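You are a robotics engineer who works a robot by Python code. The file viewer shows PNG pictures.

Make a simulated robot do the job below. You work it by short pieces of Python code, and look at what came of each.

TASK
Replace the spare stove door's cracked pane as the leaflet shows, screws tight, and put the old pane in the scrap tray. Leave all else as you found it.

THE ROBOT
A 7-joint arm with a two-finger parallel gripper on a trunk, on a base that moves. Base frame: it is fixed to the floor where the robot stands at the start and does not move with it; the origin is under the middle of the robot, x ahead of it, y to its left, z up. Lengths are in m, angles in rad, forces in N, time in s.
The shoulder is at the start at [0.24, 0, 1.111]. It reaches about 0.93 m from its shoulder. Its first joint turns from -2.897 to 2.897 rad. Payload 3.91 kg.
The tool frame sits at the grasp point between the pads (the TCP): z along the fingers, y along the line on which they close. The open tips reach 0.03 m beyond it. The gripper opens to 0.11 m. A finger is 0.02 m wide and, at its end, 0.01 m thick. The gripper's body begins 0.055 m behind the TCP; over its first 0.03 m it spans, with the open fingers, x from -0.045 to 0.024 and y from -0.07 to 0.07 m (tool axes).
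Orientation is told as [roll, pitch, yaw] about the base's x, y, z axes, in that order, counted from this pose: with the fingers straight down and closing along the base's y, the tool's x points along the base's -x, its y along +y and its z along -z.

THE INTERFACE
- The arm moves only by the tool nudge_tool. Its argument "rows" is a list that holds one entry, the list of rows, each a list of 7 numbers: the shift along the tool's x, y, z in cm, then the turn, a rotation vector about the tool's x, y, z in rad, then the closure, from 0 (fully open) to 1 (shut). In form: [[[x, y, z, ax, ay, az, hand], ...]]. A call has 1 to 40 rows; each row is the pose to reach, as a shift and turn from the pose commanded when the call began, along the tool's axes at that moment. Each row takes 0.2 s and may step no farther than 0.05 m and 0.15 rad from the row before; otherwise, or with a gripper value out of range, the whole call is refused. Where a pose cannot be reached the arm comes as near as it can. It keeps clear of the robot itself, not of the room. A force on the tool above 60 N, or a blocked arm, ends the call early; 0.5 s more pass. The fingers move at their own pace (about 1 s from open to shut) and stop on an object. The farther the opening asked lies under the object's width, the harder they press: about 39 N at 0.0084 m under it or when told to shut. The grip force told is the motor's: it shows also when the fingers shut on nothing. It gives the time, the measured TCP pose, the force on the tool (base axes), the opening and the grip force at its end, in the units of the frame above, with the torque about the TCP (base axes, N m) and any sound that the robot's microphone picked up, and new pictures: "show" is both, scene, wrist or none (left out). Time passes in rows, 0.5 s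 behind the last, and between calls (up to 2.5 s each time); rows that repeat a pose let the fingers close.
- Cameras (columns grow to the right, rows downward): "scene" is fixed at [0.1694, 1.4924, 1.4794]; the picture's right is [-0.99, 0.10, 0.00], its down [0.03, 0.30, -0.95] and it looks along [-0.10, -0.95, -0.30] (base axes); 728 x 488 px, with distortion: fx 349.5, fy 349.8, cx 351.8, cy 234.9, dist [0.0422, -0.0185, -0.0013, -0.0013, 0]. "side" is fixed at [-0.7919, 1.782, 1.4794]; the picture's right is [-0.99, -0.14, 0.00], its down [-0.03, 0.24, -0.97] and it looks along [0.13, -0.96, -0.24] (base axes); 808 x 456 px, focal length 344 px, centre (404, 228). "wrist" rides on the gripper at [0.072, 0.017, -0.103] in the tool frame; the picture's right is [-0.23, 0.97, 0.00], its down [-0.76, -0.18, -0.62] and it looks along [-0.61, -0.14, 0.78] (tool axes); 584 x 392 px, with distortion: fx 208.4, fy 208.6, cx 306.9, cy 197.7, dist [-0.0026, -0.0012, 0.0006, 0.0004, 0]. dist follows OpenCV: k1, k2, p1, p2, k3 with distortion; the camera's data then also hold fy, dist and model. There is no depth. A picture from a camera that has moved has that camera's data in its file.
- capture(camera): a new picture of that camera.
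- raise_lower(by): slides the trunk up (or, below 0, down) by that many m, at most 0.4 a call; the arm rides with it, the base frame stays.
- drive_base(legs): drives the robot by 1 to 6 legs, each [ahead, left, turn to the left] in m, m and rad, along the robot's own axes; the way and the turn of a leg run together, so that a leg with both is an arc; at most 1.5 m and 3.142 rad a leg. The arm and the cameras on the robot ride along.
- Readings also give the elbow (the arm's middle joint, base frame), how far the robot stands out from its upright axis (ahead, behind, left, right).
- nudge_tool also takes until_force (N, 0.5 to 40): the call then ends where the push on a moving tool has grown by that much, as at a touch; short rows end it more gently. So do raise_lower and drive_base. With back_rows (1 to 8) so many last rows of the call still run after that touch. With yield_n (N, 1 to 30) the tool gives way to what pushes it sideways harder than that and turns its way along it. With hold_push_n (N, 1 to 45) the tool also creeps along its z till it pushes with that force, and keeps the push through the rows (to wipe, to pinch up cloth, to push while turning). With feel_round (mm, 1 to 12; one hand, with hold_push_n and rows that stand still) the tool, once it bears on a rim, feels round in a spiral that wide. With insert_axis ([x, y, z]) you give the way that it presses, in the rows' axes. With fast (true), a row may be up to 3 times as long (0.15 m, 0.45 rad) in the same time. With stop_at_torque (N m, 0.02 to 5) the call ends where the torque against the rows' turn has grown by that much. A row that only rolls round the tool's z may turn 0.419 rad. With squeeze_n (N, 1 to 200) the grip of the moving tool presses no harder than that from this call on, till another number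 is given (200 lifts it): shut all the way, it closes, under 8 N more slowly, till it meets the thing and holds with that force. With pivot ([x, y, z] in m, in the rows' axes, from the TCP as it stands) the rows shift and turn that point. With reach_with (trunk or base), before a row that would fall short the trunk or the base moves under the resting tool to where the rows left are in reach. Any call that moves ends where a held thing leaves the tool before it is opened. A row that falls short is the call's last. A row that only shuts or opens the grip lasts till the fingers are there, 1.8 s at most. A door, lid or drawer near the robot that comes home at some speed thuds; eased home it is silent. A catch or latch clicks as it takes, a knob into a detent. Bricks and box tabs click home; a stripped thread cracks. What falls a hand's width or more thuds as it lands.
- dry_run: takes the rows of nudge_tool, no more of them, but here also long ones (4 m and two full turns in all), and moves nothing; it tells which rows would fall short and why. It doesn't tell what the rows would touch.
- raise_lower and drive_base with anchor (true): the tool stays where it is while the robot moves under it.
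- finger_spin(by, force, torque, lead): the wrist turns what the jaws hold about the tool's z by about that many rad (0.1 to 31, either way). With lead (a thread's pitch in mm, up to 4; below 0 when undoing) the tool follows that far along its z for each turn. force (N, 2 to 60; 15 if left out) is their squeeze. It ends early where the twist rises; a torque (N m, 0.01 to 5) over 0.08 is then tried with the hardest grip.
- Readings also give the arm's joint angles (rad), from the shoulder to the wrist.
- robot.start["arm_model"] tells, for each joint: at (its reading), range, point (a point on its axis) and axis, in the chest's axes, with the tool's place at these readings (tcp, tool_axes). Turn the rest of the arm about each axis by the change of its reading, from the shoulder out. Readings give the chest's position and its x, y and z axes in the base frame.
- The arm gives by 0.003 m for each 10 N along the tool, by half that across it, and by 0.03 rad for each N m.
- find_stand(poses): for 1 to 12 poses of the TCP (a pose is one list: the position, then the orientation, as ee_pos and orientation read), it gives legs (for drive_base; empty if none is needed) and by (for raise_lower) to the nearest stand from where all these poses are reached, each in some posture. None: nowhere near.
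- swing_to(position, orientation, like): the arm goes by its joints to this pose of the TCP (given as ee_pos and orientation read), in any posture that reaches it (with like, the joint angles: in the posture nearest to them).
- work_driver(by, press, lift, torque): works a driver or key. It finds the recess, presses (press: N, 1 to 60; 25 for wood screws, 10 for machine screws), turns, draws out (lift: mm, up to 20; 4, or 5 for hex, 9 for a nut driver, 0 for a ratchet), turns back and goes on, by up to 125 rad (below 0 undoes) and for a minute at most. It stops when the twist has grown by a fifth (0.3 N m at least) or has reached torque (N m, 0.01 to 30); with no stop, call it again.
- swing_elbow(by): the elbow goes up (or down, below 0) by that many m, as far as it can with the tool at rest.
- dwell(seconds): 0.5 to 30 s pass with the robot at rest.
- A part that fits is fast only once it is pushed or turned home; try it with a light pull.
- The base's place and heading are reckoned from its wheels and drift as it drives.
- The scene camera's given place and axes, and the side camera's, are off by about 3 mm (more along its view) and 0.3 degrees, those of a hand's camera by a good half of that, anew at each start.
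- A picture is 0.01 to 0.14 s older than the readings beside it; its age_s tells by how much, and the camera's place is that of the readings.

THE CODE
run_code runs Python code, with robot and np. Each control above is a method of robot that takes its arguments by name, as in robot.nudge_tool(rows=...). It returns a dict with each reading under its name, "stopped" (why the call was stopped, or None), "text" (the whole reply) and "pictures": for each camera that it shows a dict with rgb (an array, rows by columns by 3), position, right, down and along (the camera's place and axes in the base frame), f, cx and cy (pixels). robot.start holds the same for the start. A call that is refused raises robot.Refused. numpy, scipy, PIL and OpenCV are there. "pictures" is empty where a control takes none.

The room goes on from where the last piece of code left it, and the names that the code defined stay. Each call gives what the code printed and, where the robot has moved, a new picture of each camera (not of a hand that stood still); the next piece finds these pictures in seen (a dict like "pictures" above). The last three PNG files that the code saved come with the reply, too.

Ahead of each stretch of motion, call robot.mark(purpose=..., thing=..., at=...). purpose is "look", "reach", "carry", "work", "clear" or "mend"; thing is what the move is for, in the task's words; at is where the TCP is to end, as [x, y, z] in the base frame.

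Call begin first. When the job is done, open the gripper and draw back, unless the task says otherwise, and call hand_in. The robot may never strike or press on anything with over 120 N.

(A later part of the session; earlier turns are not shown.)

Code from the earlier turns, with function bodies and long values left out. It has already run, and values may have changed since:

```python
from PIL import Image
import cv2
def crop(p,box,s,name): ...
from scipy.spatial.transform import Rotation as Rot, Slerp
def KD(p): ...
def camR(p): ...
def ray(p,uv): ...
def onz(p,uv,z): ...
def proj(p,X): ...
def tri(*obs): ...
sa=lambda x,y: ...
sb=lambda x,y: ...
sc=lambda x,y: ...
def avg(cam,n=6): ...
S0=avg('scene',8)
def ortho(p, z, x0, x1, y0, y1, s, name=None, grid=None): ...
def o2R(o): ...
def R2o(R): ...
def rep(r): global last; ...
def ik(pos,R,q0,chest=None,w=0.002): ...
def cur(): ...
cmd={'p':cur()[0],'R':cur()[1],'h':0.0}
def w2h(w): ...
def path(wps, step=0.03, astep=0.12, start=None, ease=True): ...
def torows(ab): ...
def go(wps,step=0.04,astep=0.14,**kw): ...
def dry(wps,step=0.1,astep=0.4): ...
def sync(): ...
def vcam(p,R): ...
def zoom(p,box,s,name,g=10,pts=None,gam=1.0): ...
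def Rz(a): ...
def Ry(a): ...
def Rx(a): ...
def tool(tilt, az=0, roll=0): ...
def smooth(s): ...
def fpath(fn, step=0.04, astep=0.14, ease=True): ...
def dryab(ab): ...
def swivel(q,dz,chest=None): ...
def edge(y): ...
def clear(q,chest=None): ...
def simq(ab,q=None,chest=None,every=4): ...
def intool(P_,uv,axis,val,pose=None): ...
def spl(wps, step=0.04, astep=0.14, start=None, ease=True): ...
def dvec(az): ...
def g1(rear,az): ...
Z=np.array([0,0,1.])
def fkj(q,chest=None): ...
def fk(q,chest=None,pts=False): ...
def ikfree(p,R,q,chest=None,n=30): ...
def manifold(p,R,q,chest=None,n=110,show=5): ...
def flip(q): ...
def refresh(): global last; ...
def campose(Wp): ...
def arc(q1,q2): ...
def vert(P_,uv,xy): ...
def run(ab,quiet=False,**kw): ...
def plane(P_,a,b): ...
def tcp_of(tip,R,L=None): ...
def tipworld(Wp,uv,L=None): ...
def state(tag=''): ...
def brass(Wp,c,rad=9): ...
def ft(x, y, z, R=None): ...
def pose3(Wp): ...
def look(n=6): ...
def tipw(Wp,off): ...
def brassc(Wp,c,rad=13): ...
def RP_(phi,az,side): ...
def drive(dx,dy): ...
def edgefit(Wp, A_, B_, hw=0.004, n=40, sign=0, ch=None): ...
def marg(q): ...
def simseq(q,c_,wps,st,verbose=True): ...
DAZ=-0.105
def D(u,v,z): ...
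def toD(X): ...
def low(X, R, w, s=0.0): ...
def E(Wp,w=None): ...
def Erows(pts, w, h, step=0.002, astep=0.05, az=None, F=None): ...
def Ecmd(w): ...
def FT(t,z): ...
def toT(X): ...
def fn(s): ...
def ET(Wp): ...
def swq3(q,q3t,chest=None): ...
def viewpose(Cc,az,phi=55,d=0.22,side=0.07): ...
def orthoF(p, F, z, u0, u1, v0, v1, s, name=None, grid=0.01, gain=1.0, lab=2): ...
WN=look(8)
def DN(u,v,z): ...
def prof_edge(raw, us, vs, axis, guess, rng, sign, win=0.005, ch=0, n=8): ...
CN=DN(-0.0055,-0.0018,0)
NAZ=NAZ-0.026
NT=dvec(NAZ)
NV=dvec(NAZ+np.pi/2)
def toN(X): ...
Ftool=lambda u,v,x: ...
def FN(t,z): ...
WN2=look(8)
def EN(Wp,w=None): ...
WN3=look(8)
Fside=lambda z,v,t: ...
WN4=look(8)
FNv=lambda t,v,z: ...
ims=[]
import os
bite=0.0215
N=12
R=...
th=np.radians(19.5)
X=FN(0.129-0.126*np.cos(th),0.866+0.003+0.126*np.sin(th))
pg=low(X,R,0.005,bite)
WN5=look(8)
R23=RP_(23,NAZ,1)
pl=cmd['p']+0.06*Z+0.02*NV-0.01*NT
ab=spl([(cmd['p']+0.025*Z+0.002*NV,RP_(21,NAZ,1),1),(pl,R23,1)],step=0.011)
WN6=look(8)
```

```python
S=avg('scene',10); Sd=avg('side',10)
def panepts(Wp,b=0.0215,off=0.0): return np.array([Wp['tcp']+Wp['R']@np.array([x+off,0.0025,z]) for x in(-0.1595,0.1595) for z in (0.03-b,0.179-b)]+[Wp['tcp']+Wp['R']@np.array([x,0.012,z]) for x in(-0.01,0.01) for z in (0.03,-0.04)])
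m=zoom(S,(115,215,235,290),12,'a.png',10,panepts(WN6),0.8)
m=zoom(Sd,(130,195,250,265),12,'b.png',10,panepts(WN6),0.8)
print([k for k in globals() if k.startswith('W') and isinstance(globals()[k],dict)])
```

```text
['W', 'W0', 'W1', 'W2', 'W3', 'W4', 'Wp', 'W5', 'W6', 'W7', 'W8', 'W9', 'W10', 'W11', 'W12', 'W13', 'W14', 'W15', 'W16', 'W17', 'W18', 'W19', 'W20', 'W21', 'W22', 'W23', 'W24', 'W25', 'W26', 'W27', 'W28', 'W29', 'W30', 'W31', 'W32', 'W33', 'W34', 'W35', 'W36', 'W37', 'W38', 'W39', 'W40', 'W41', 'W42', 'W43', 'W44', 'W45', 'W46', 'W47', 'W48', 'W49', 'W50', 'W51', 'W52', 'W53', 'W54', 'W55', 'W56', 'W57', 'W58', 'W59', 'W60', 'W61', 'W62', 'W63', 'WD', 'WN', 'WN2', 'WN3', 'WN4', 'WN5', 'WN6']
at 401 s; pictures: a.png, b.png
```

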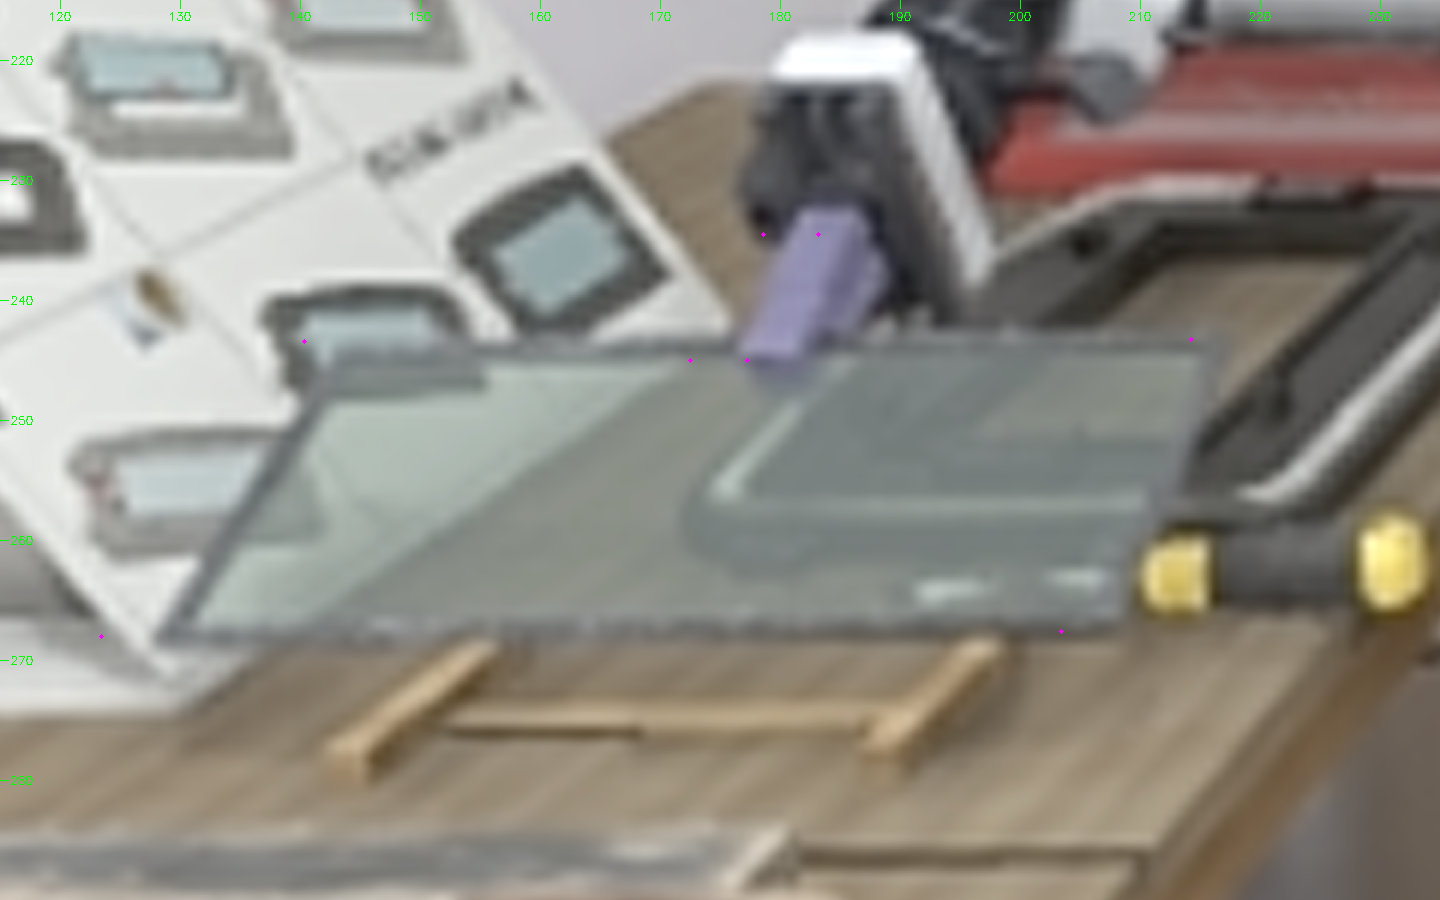

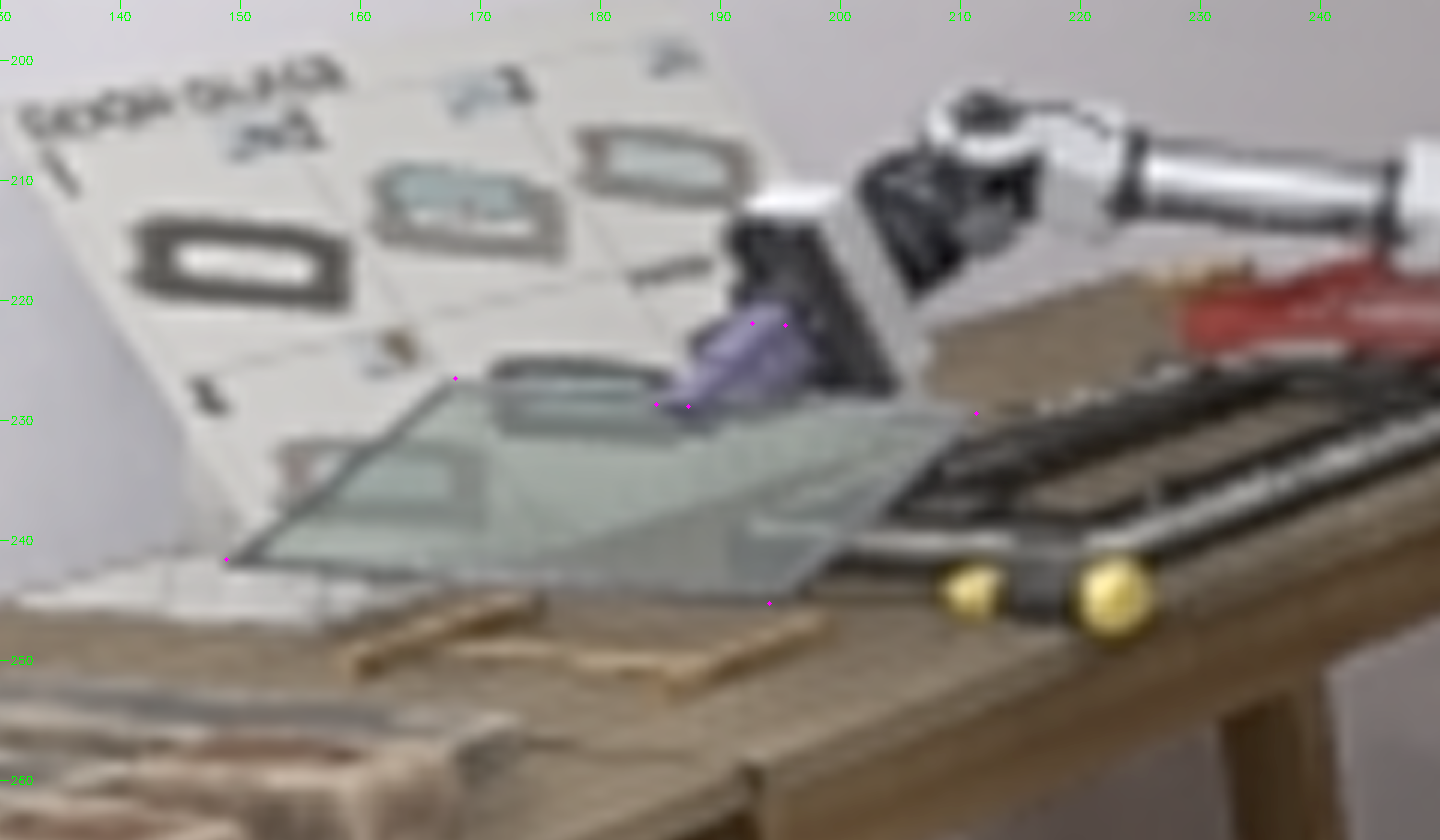

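```python
ims=[]
for k in ['W54','W55','W56','W57','W58','W59','W60','W61','WN5','WN6']:
    Wp=globals()[k]; a=Wp['rgb']
    out=[]
    for row in (10,60,110,140):
        pr=a[row-1:row+2,:,:].astype(float).mean((0,2)); c0=int(255+row*0.28)
        seg=pr[c0-6:c0+26]; g=np.gradient(seg); 
        j=np.argmax(g[8:])+8; gg=np.clip(g[j-2:j+3],0,None); 
        out.append(round(c0-6+j-2+(gg*np.arange(len(gg))).sum()/gg.sum(),2))
    print(k,np.round(Wp.get('tcp',0),3),out)
    ims.append(cv2.resize(a[0:200,240:340],None,fx=3,fy=3,interpolation=cv2.INTER_CUBIC))
Image.fromarray((255*(np.vstack([np.hstack(ims[:5]),np.hstack(ims[5:])])/255.)**0.7).astype(np.uint8)).save('a.png')
c=vcam(np.zeros(3),np.eye(3))
for z in (0.006,0.0085,0.015,0.0215):
    P=proj(c,np.array([[x,0.0025,z] for x in np.linspace(0.02,0.09,30)])); print(z,np.interp([10,60,110,140],P[::-1,1],P[::-1,0]).round(2))
```

```text
W54 [ 0.653 -0.343  0.919] [np.float64(260.53), np.float64(273.3), np.float64(293.95), np.float64(315.66)]
W55 [ 0.643 -0.342  0.925] [np.float64(277.52), np.float64(295.69), np.float64(295.26), np.float64(317.45)]
W56 [ 0.651 -0.342  0.922] [np.float64(269.91), np.float64(289.54), np.float64(290.98), np.float64(295.71)]
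W57 [ 0.665 -0.344  0.918] [np.float64(266.47), np.float64(287.84), np.float64(289.55), np.float64(318.57)]
W58 [ 0.666 -0.344  0.918] [np.float64(264.98), np.float64(278.03), np.float64(291.48), np.float64(299.23)]
W59 [ 0.661 -0.344  0.974] [np.float64(264.59), np.float64(282.77), np.float64(291.23), np.float64(299.37)]
W60 [ 0.736 -0.652  0.955] [np.float64(264.69), np.float64(282.47), np.float64(291.48), np.float64(318.59)]
W61 [ 0.738 -0.65   0.912] [np.float64(264.57), np.float64(282.65), np.float64(291.29), np.float64(299.46)]
WN5 [ 0.798 -0.048  0.913] [np.float64(268.12), np.float64(281.11), np.float64(293.79), np.float64(301.5)]
WN6 [ 0.776 -0.057  0.974] [np.float64(268.23), np.float64(281.2), np.float64(293.89), np.float64(301.57)]
0.006 [264.55 277.95 291.35 299.39]
0.0085 [265.4  278.71 292.01 300.  ]
0.015 [267.46 280.53 293.61 301.46]
0.0215 [269.3  282.17 295.05 302.77]
at 401 s; pictures: a.png
```

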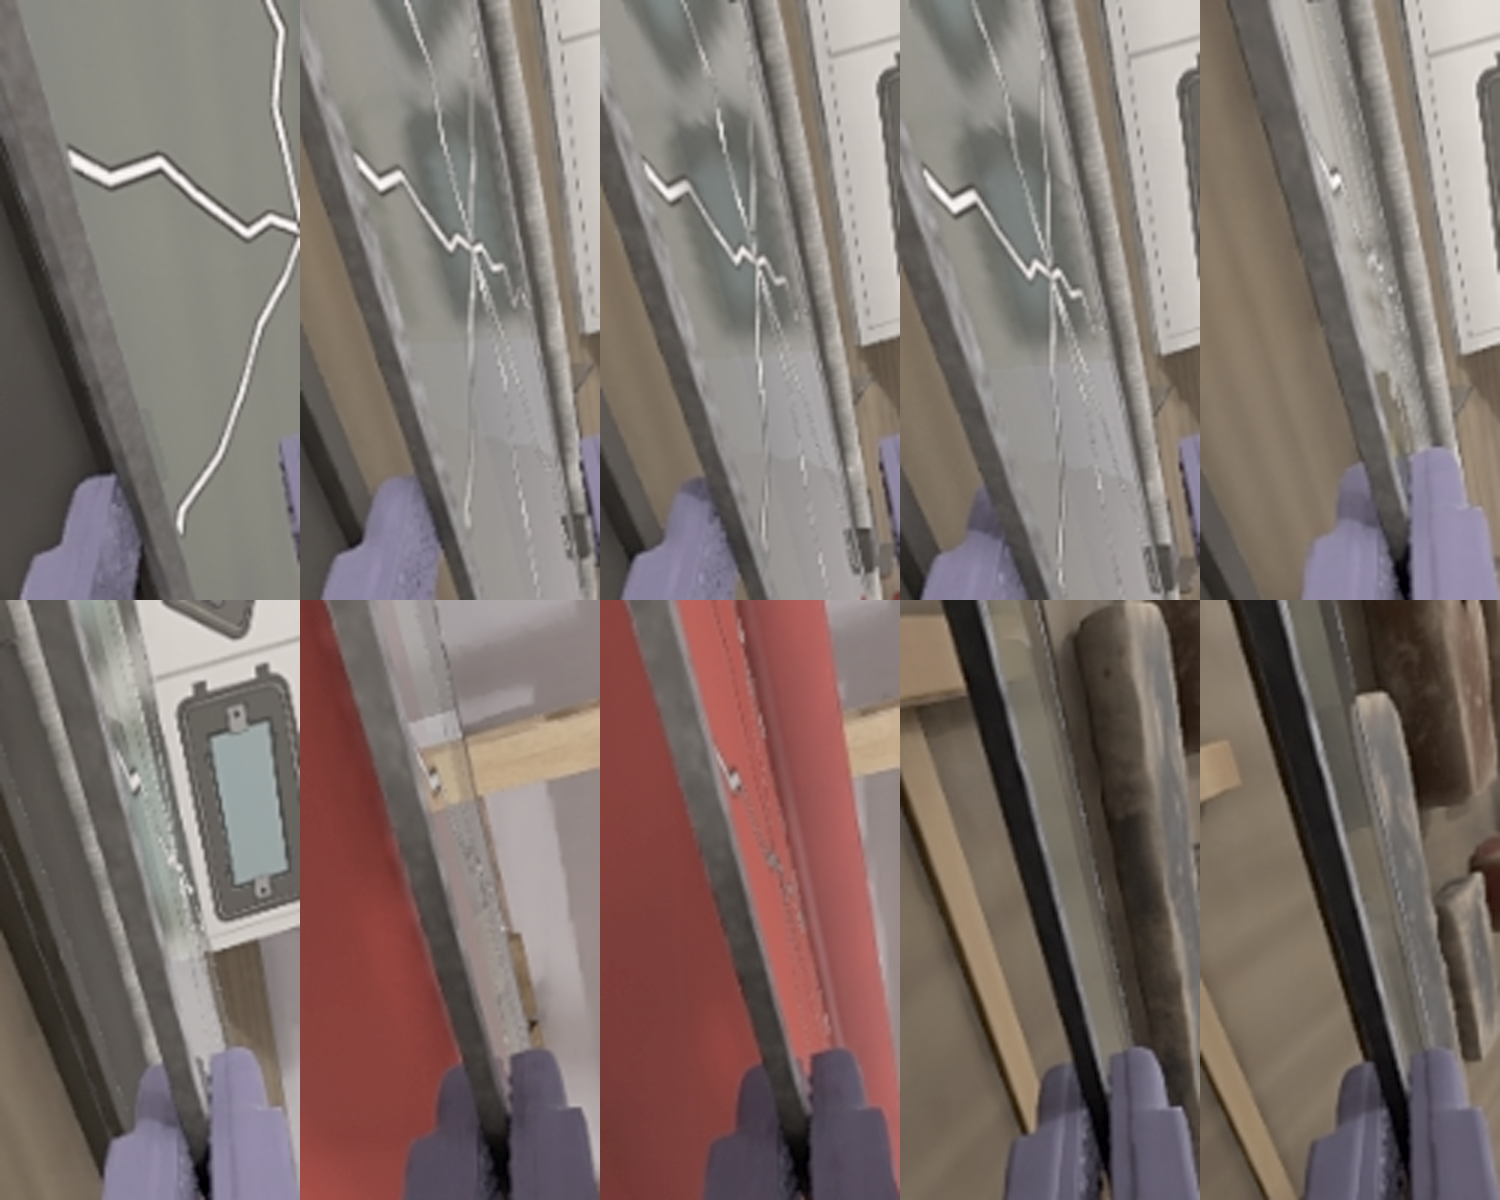

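```python
c=[(k,v['rgb'].shape) for k,v in list(globals().items()) if isinstance(v,dict) and 'rgb' in v and v['rgb'].shape[0]!=392]
print(c); print(robot.start['pictures'].keys())
ims=[]
for k,sh in c:
    if sh[0]==488:
        a=cv2.resize(globals()[k]['rgb'][215:295,110:250],None,fx=3,fy=3,interpolation=cv2.INTER_CUBIC).copy(); cv2.putText(a,k,(5,20),0,.7,(255,0,255),2); ims.append(a)
while len(ims)%4: ims.append(ims[0]*0)
Image.fromarray(np.vstack([np.hstack(ims[i:i+4]) for i in range(0,len(ims),4)])).save('a.png')
```

```text
[('S', (488, 728, 3)), ('D_', (456, 808, 3)), ('S0', (488, 728, 3)), ('D0', (456, 808, 3)), ('S3', (488, 728, 3)), ('S11', (488, 728, 3)), ('D11', (456, 808, 3)), ('Sd', (456, 808, 3))]
dict_keys(['scene', 'wrist', 'side'])
at 401 s; pictures: a.png
```

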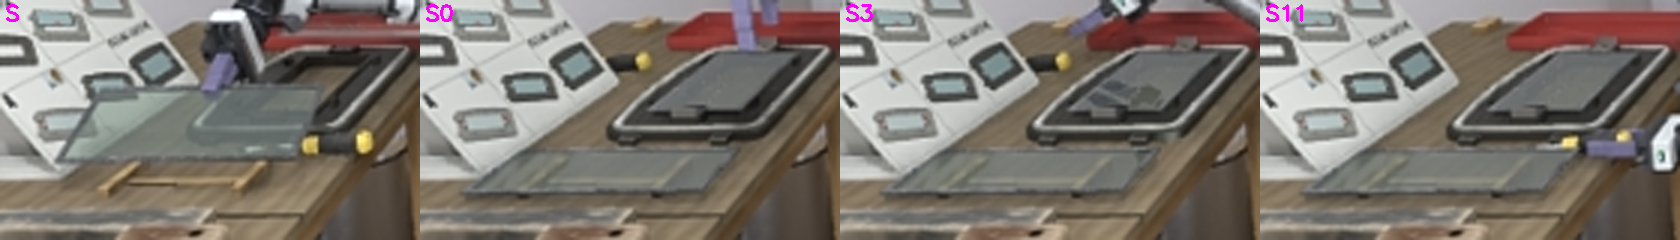

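```python
def mkT(dx,dy,dpsi):
    return lambda X: Rz(dpsi)@(np.array(X)-CN)+CN+np.array([dx,dy,0])
def both(T,cam0,cam1,name):
    F0=lambda u,v,z:T(CN+u*NT+v*NV+z*Z)
    F1=lambda u,v,z:T(WN6['tcp']+WN6['R']@np.array([v,z,u+0.0905]))
    r0=orthoF(cam0,F0,0.8715,-0.1,0.1,-0.19,0.19,3600,'t.png',gain=1.3); a=np.array(Image.open('t.png'))
    r1=orthoF(cam1,F1,0.0025,-0.1,0.1,-0.19,0.19,3600,'t.png',gain=1.3); b=np.array(Image.open('t.png')); os.remove('t.png')
    Image.fromarray(np.vstack([a,b])).save(name); return r0,r1
r0,r1=both(mkT(-0.02,0,0.026),S0,S,'a.png')
```

```text
at 401 s; pictures: a.png
```

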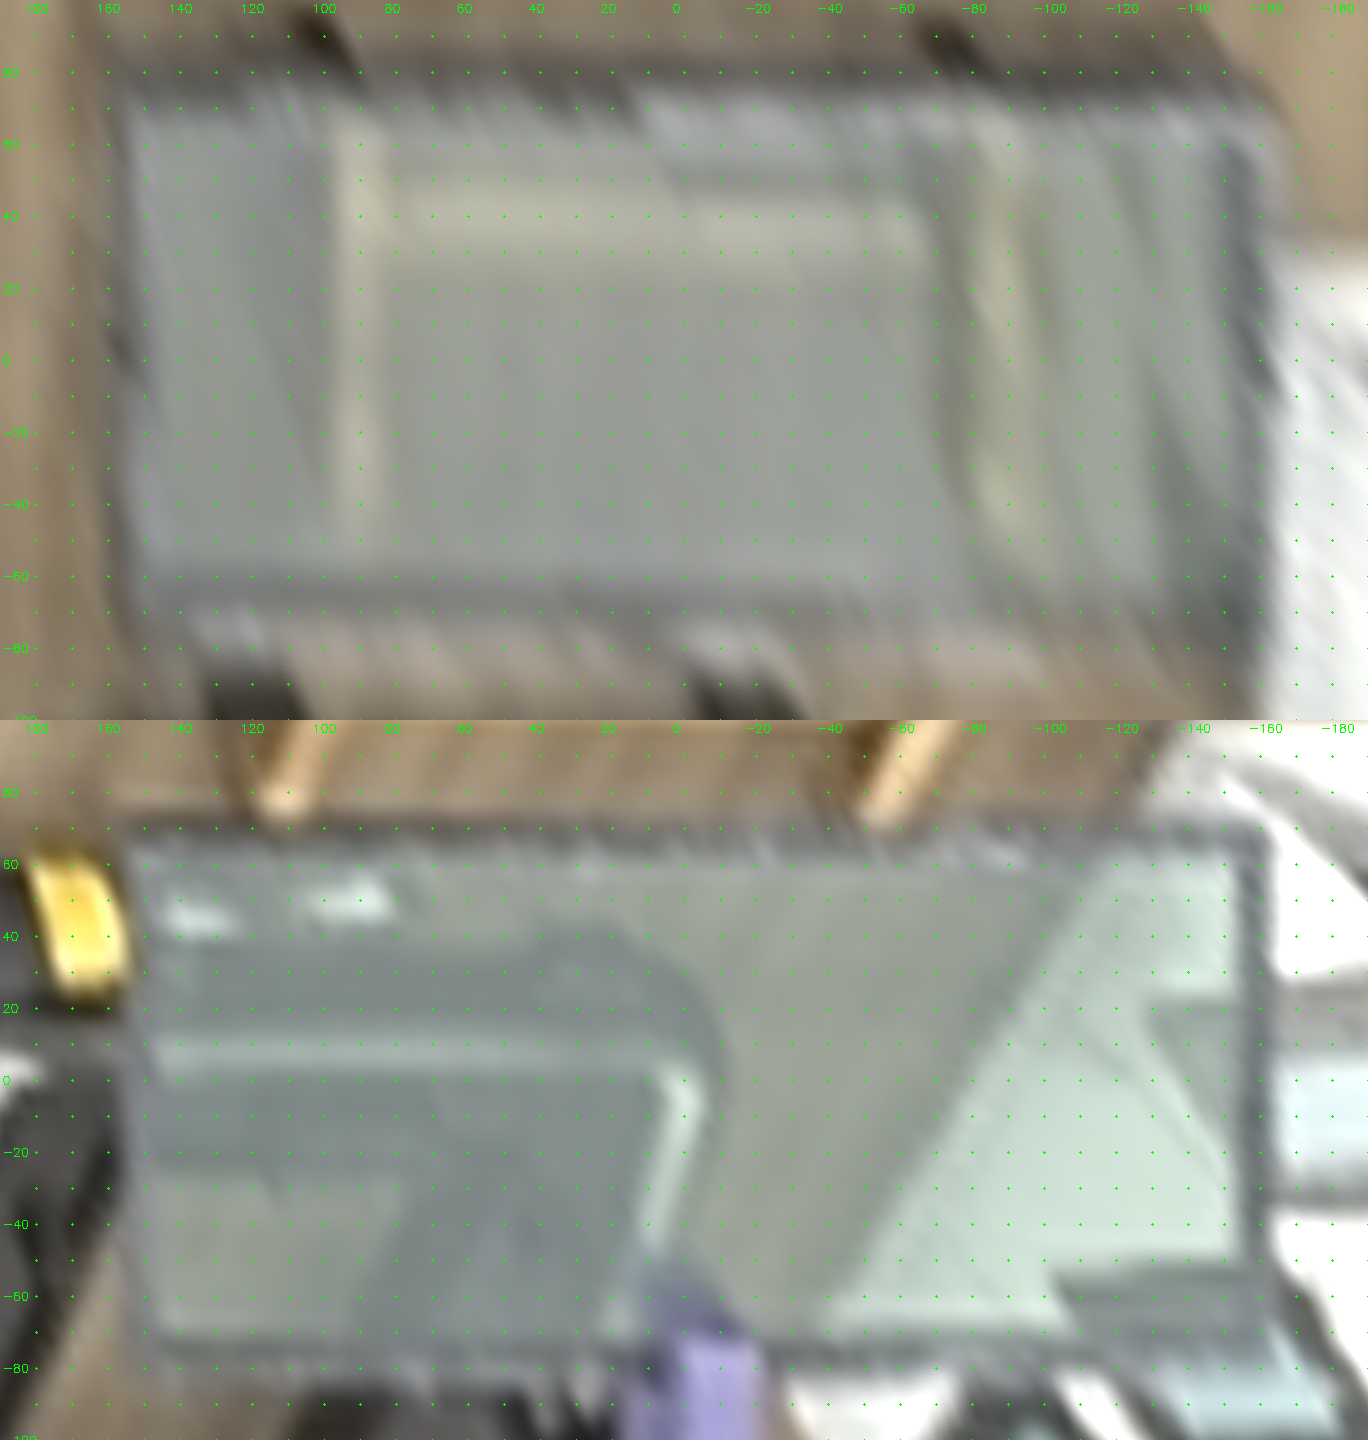

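```python
print(S['position'],S0['position'],S['right'],S0['right'])
T=mkT(-0.021,0,0.04)
F0=lambda u,v,z:T(CN+u*NT+v*NV+z*Z)
F1=lambda u,v,z:T(WN6['tcp']+WN6['R']@np.array([v,z,u+0.0905]))
import matplotlib; matplotlib.use('Agg')
```

```text
[0.1694 1.4924 1.4794] [0.1694 1.4924 1.4794] [-0.9945  0.1049  0.    ] [-0.9945  0.1049  0.    ]
Traceback (most recent call last):
  File "code107", line 5, in <module>
    import matplotlib; matplotlib.use('Agg')
    ^^^^^^^^^^^^^^^^^
ModuleNotFoundError: No module named 'matplotlib'
at 401 s; pictures: none, as the robot has not moved
```

```python
def plotp(curves,name,x0,x1):
    H=220; Wd=1500; ims=[]
    for nm,xs,ys in curves:
        im=np.full((H,Wd,3),255,np.uint8)
        for g in np.arange(np.ceil(x0*100),x1*100):
            c=int((x1-g/100)/(x1-x0)*Wd); cv2.line(im,(c,0),(c,H),(210,210,210),1); cv2.putText(im,'%d'%(g*10),(c+1,H-3),0,.35,(0,0,0),1)
        lo,hi=ys.min(),ys.max()
        for ch,col in enumerate([(255,0,0),(0,160,0),(0,0,255)]):
            P=np.c_[(x1-xs)/(x1-x0)*Wd,H-15-(ys[:,ch]-lo)/(hi-lo)*(H-30)].astype(np.int32); cv2.polylines(im,[P],False,col,1)
        cv2.putText(im,nm,(5,15),0,.5,(0,0,0),1); ims.append(im)
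    Image.fromarray(np.vstack(ims)).save(name)
cur_=[]
for nm,cam,F,z,u0,u1 in [('flat S0',S0,F0,0.8715,-0.03,0.02),('stand S',S,F0,0.867,-0.02,0.01),('held',S,F1,0.0025,-0.045,-0.03),('held2',S,F1,0.0025,0.03,0.055),('finger',S,F1,0.0115,-0.085,-0.065),('stand wrist',WN6,lambda u,v,z:CN+u*NT+v*NV+z*Z,0.867,-0.05,-0.035)]:
    raw,us,vs=orthoF(cam,F,z,u0,u1,-0.18,0.18,4000); cur_.append((nm,vs,raw.mean(0)))
plotp(cur_,'a.png',-0.18,0.18)
```

```text
at 401 s; pictures: a.png
```

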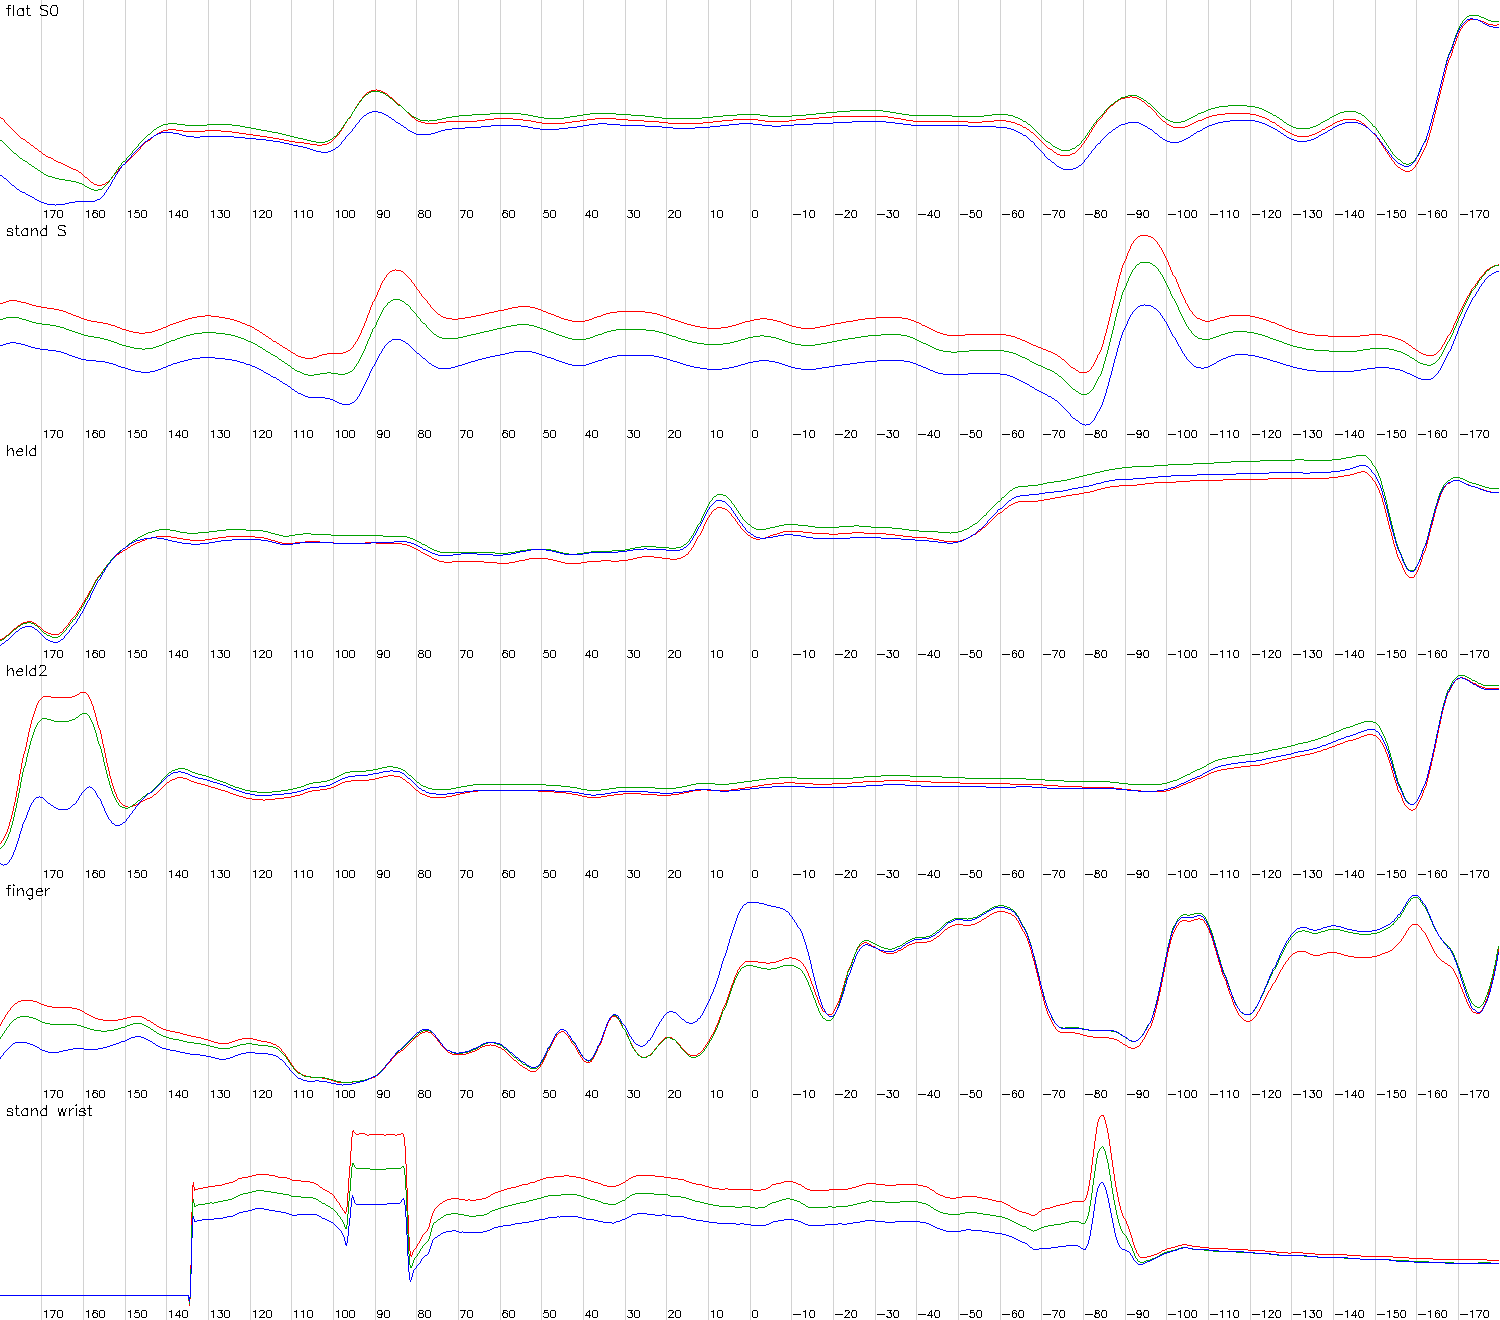

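```python
ZF=0.1625  # far edge in tool z (old: 0.152 against lugs)
def place(u,z,phi,v=0.0):  # far bottom edge at (u,z)
    R=RP_(phi,DAZ,1); return D(u,v,z)-R@np.array([0,-0.0025,ZF]),R
pov,Rov=place(0.066,0.900,21)
print(toD(pov))
ab=spl([(np.array([0.715,-0.12,1.0]),RP_(26,1.15,1),1),(np.array([0.665,-0.24,1.0]),RP_(26,0.45,1),1),(pov+np.array([0,0.012,0.018]),RP_(23,DAZ+0.03,1),1),(pov,Rov,1)],step=0.02,astep=0.075)
mn=9;mz=9
for p,R,h in ab:
    for x in(-0.16,0.16):
        for z in (0.016,0.166):
            X=p+R@np.array([x,0,z]); mn=min(mn,0.94+0.62*(X[2]-0.855)-X[0]); mz=min(mz,X[2])
print(len(ab),'leaflet',mn,'lowest',mz)
simq(ab,every=4); dryab(ab)
dryab(ab+path([place(0.076,0.873,19)+(1,)],start=ab[-1]))
```

```text
[-0.0848  0.      0.9606]
24 leaflet 0.0268386417483496 lowest 0.9010796632428345
0 [ 0.44  1.54 -1.31  1.05 -0.79  1.05 -2.61] 0.0 elbow [ 0.429 -0.411  0.991] clr 0.08
4 [ 0.77  1.66 -1.42  1.54 -0.91  0.71 -2.2 ] 0.0 elbow [ 0.37  -0.509  1.032] clr 0.135
8 [ 0.98  1.93 -1.59  1.83 -1.03  0.35 -1.79] 0.0 elbow [ 0.304 -0.546  1.118] clr 0.16
12 [ 1.12  2.06 -1.61  2.02 -1.88  0.3  -0.76] 0.0 elbow [ 0.257 -0.556  1.16 ] clr 0.164
16 [ 1.21  1.92 -1.49  2.15 -2.24  0.66 -0.39] 0.0 elbow [ 0.239 -0.586  1.12 ] clr 0.171
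20 [ 1.24  1.87 -1.49  2.23 -2.44  0.96 -0.15] 0.0 elbow [ 0.232 -0.597  1.102] clr 0.164
23 [ 1.24  1.81 -1.56  2.26 -2.61  1.08 -0.03] 0.0 elbow [ 0.234 -0.603  1.078] clr 0.137
min clr 0.08
24 rows: every row is in reach
26 rows: every row is in reach
at 401 s; pictures: scene, wrist, side
```

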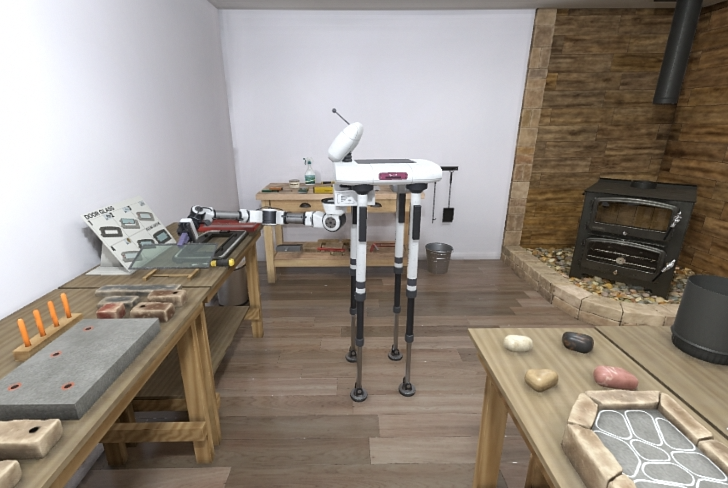

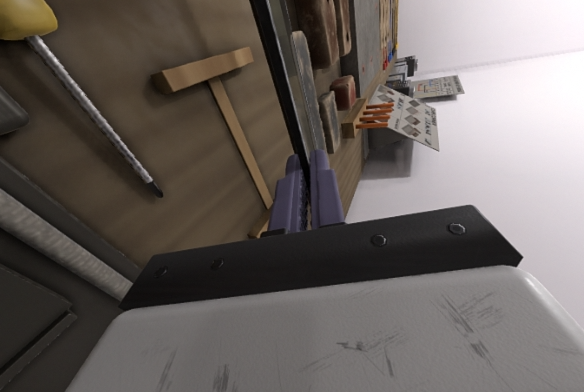

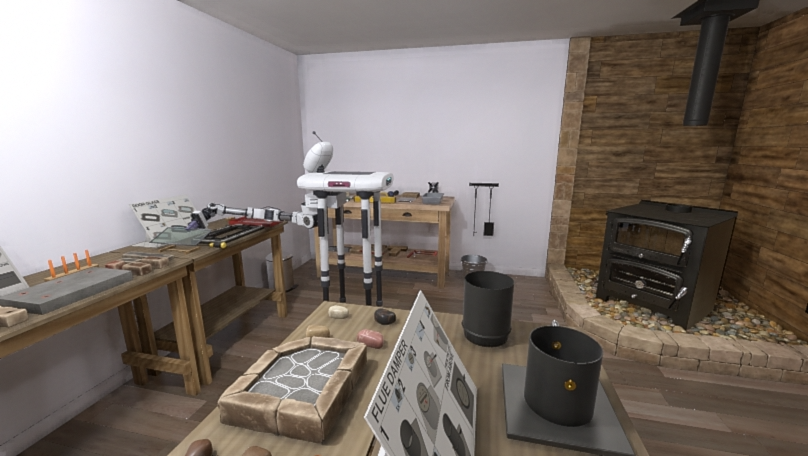

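```python
ab=spl([(np.array([0.71,-0.11,1.012]),RP_(33,1.2,1),1),(np.array([0.665,-0.235,1.02]),RP_(36,0.5,1),1),(pov+np.array([0,0.012,0.022]),RP_(24,DAZ+0.03,1),1),(pov,Rov,1)],step=0.02,astep=0.07)
mn=9;mz=[]
for p,R,h in ab:
    Xs=np.array([p+R@np.array([x,0,z]) for x in(-0.16,0.16) for z in (0.016,0.166)]); mn=min(mn,(0.94+0.62*(Xs[:,2]-0.855)-Xs[:,0]).min()); mz.append(Xs[:,2].min())
print(len(ab),'leaflet',mn,np.round(mz,3))
simq(ab,every=6)
assert mn>0.025 and min(mz)>0.898
robot.mark(purpose='carry',thing='new pane',at=[float(x) for x in place(0.076,0.871,19)[0]])
r=run(ab)
WP1=look(8); print(toD(WP1['tcp']),Rot.from_matrix(WP1['R']@Rov.T).as_rotvec())
pts=np.array([D(0.078,v,0.883) for v in(-0.127,-0.103,0.103,0.127)]+[D(0.067,v,0.8738) for v in (-0.1,-0.05,0,0.05,0.1)])
m=zoom(WP1,(160,0,440,260),4,'a.png',20,pts,0.7)
S1=avg('scene',10); m=zoom(S1,(165,205,285,275),12,'b.png',10,np.array([T(x) for x in panepts(WP1,0.0165)]),0.8)
```

```text
26 leaflet 0.027944988641119384 [0.913 0.916 0.92  0.922 0.922 0.922 0.922 0.923 0.923 0.923 0.923 0.923 0.923 0.923 0.923 0.923 0.925 0.925 0.925 0.925 0.923 0.921 0.919 0.916
 0.907 0.901]
0 [ 0.44  1.55 -1.31  1.05 -0.79  1.06 -2.6 ] 0.0 elbow [ 0.43  -0.409  0.994] clr 0.083
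6 [ 0.82  1.83 -1.47  1.62 -0.95  0.72 -2.  ] 0.0 elbow [ 0.349 -0.517  1.087] clr 0.188
12 [ 1.07  2.16 -1.6   1.91 -1.16  0.41 -1.39] 0.0 elbow [ 0.261 -0.53   1.194] clr 0.209
18 [ 1.23  2.12 -1.51  2.11 -1.99  0.61 -0.44] 0.0 elbow [ 0.223 -0.56   1.182] clr 0.202
24 [ 1.24  1.92 -1.58  2.25 -2.55  1.02  0.03] 0.0 elbow [ 0.23  -0.592  1.117] clr 0.147
25 [ 1.24  1.9  -1.6   2.26 -2.61  1.04  0.05] 0.0 elbow [ 0.231 -0.595  1.107] clr 0.137
min clr 0.083
t 407.3 stop None pos [0.6488, -0.3437, 0.96] ori [1.201, 0.0, -1.669] F [0.5, -0.7, -7.8] T [0.05, 0.45, -0.01] w 0.0047 gf 38.9 
 q [1.237, 1.742, -1.531, 2.251, -2.608, 1.1, -0.106] elbow [0.2326, -0.6094, 1.0557]
  | joints allow a turn about the tool's z of: [4.014, -0.873]
  cmd [ 0.6477 -0.3421  0.9606] err mm [ 1.1 -1.6 -0.6] rot [0.    0.003 0.007]
  tcp [ 0.6486 -0.3435  0.9596] off mm [ 0.9 -1.4 -1. ]
[-0.0837 -0.0013  0.9596] [-0.      0.0035  0.0059]
at 407 s; pictures: scene, wrist, side, a.png, b.png
```

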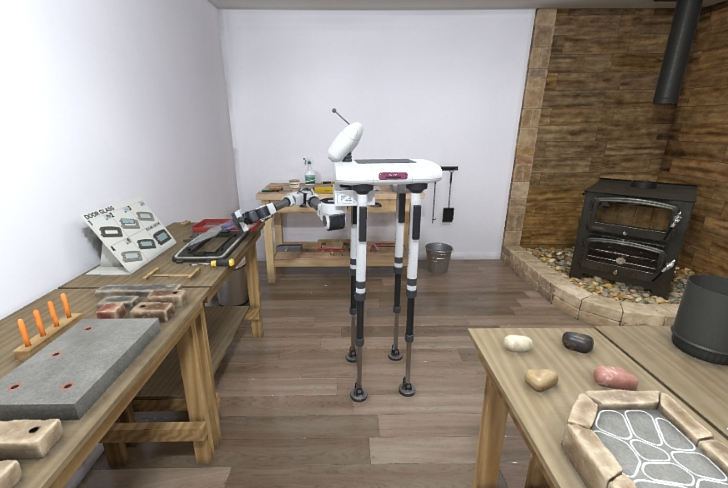

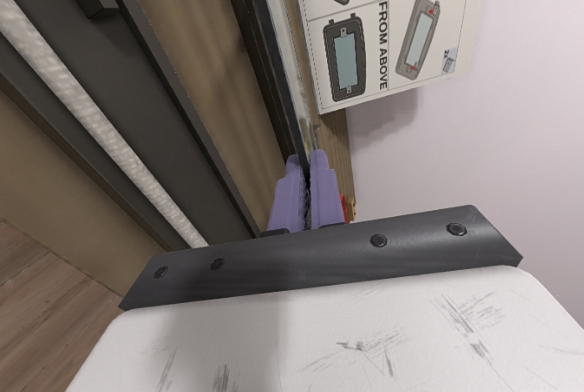

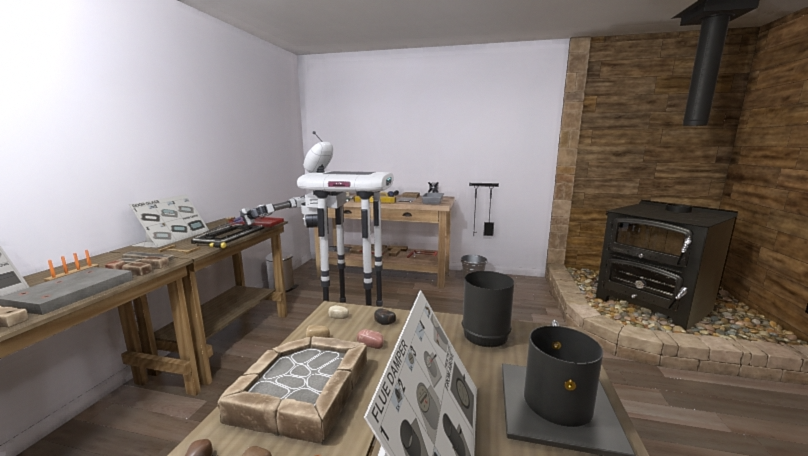

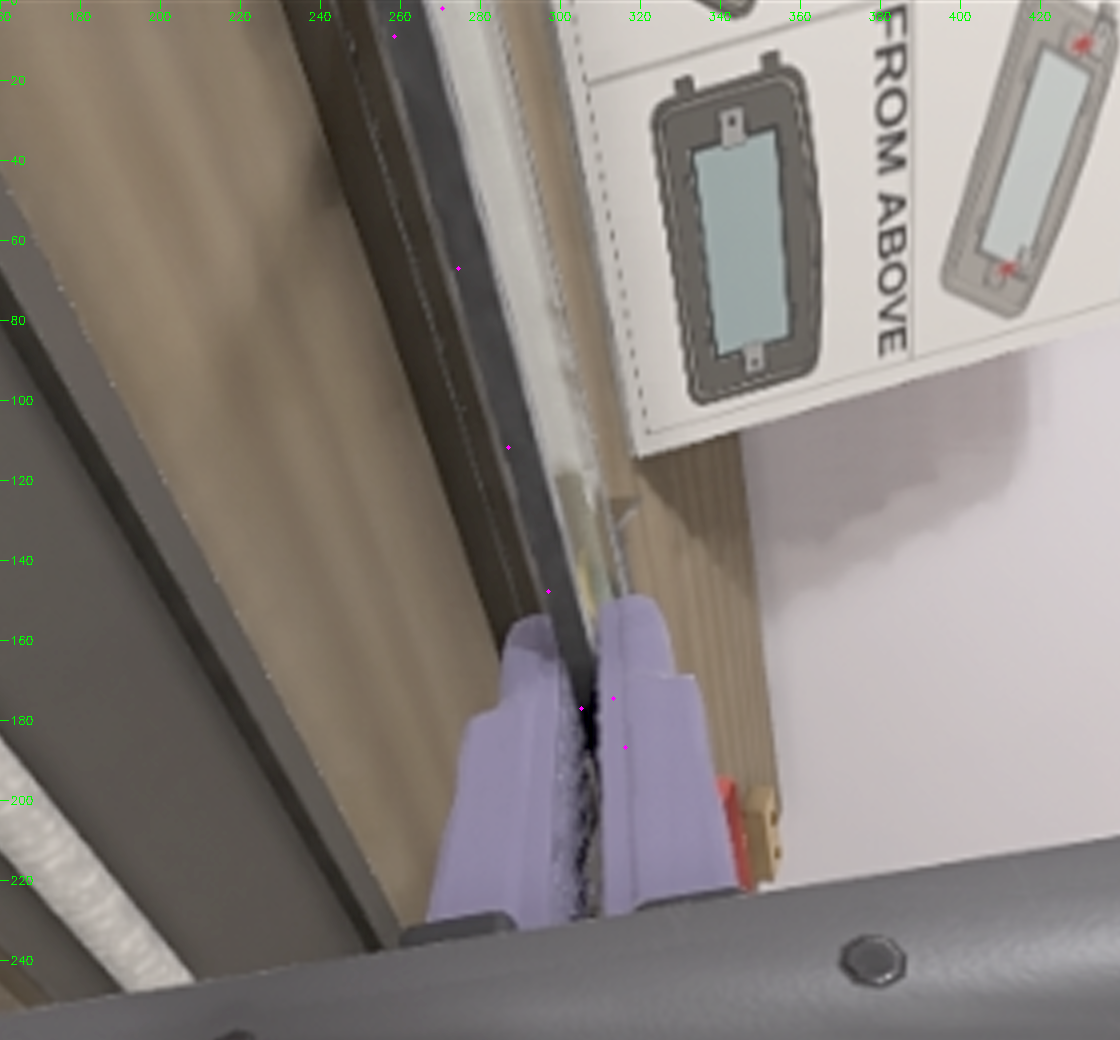

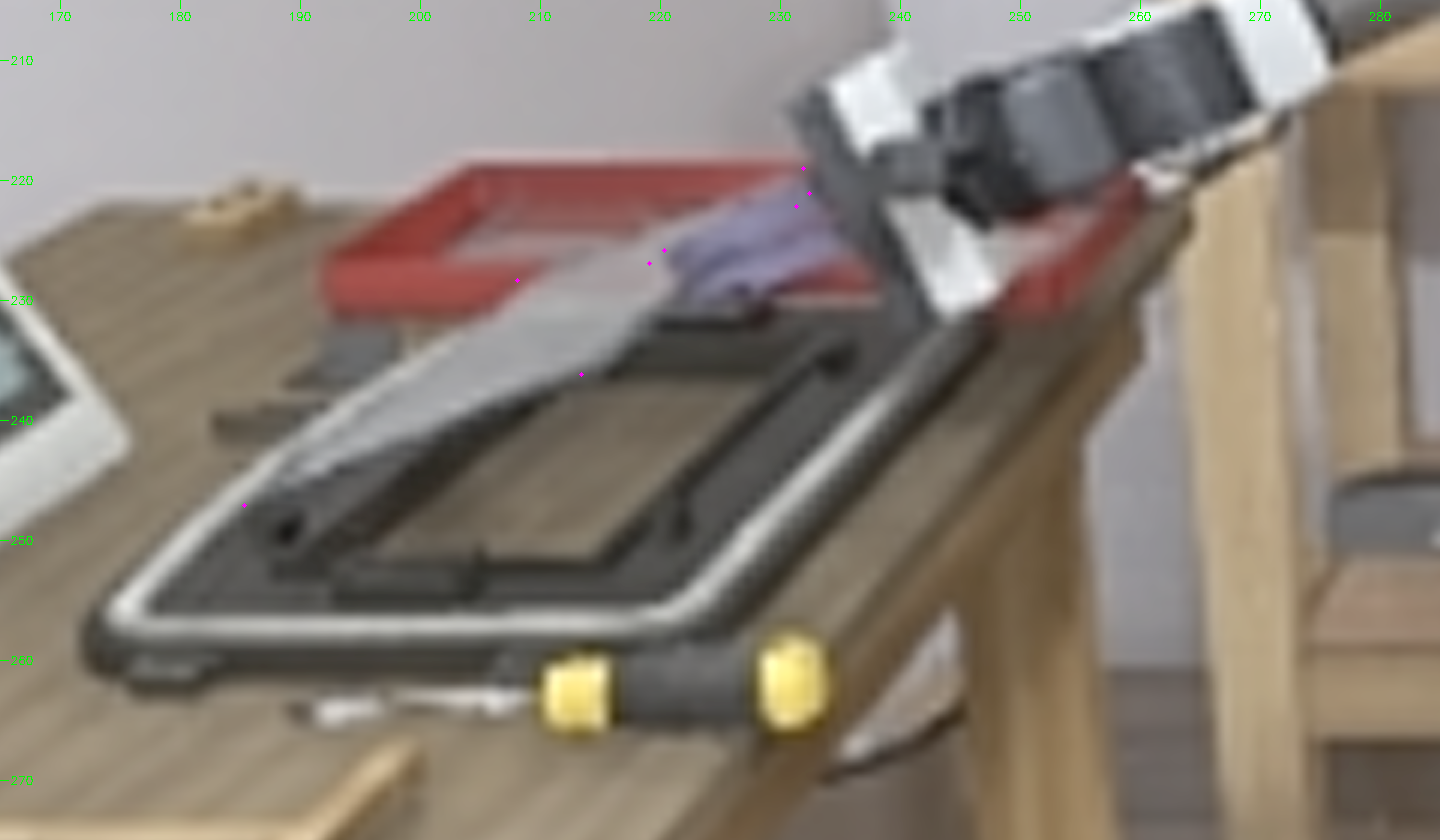

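```python
def place(u,z,phi,v=0.001):
    R=RP_(phi,DAZ-0.003,1); return D(u,v-0.0004,z)-R@np.array([0,-0.0025,ZF]),R
ab=path([place(0.0695,0.878,19.5)+(1,0.005),place(0.072,0.8755,19)+(1,0.002),place(0.080,0.8735,19)+(1,0.0012)])
r=run(ab,until_force=3)
WP2=look(8)
def far(Wp): return toD(Wp['tcp']+Wp['R']@np.array([0,-0.0025,ZF]))
print(toD(WP2['tcp']),far(WP2),Rot.from_matrix(WP2['R']@RP_(19,DAZ,1).T).as_rotvec())
m=zoom(WP2,(160,0,440,260),4,'a.png',20,pts,0.7)
S1=avg('scene',10); m=zoom(S1,(165,205,285,275),12,'b.png',10,None,0.8)
```

```text
t 410.6 stop stopped in row 14: the force on the tool changed by as much as was asked; the commanded pose now lies on the row's line, as far along as the tool got pos [0.6554, -0.343, 0.9296] ori [1.236, -0.003, -1.673] F [-0.3, -0.1, -6.3] T [0.01, 0.45, -0.03] w 0.0047 gf 39.0 
 q [1.216, 1.667, -1.607, 2.248, -2.759, 1.11, -0.072] elbow [0.2411, -0.6089, 1.0285]
  | joints allow a turn about the tool's z of: [3.665, -3.491]
  | stopped in row 14: the force on the tool changed by as much as was asked; the commanded pose now lies on the row's line, as far along as the tool got
  cmd [ 0.6556 -0.3419  0.9298] err mm [-0.2 -1.1 -0.2] rot [-0.003  0.003  0.006]
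  tcp [ 0.6552 -0.3424  0.9295] off mm [-0.4 -0.6 -0.3]
[-0.0773  0.0005  0.9295] [0.0753 0.0006 0.8736] [-0.0032  0.0044  0.0025]
at 411 s; pictures: scene, wrist, side, a.png, b.png
```

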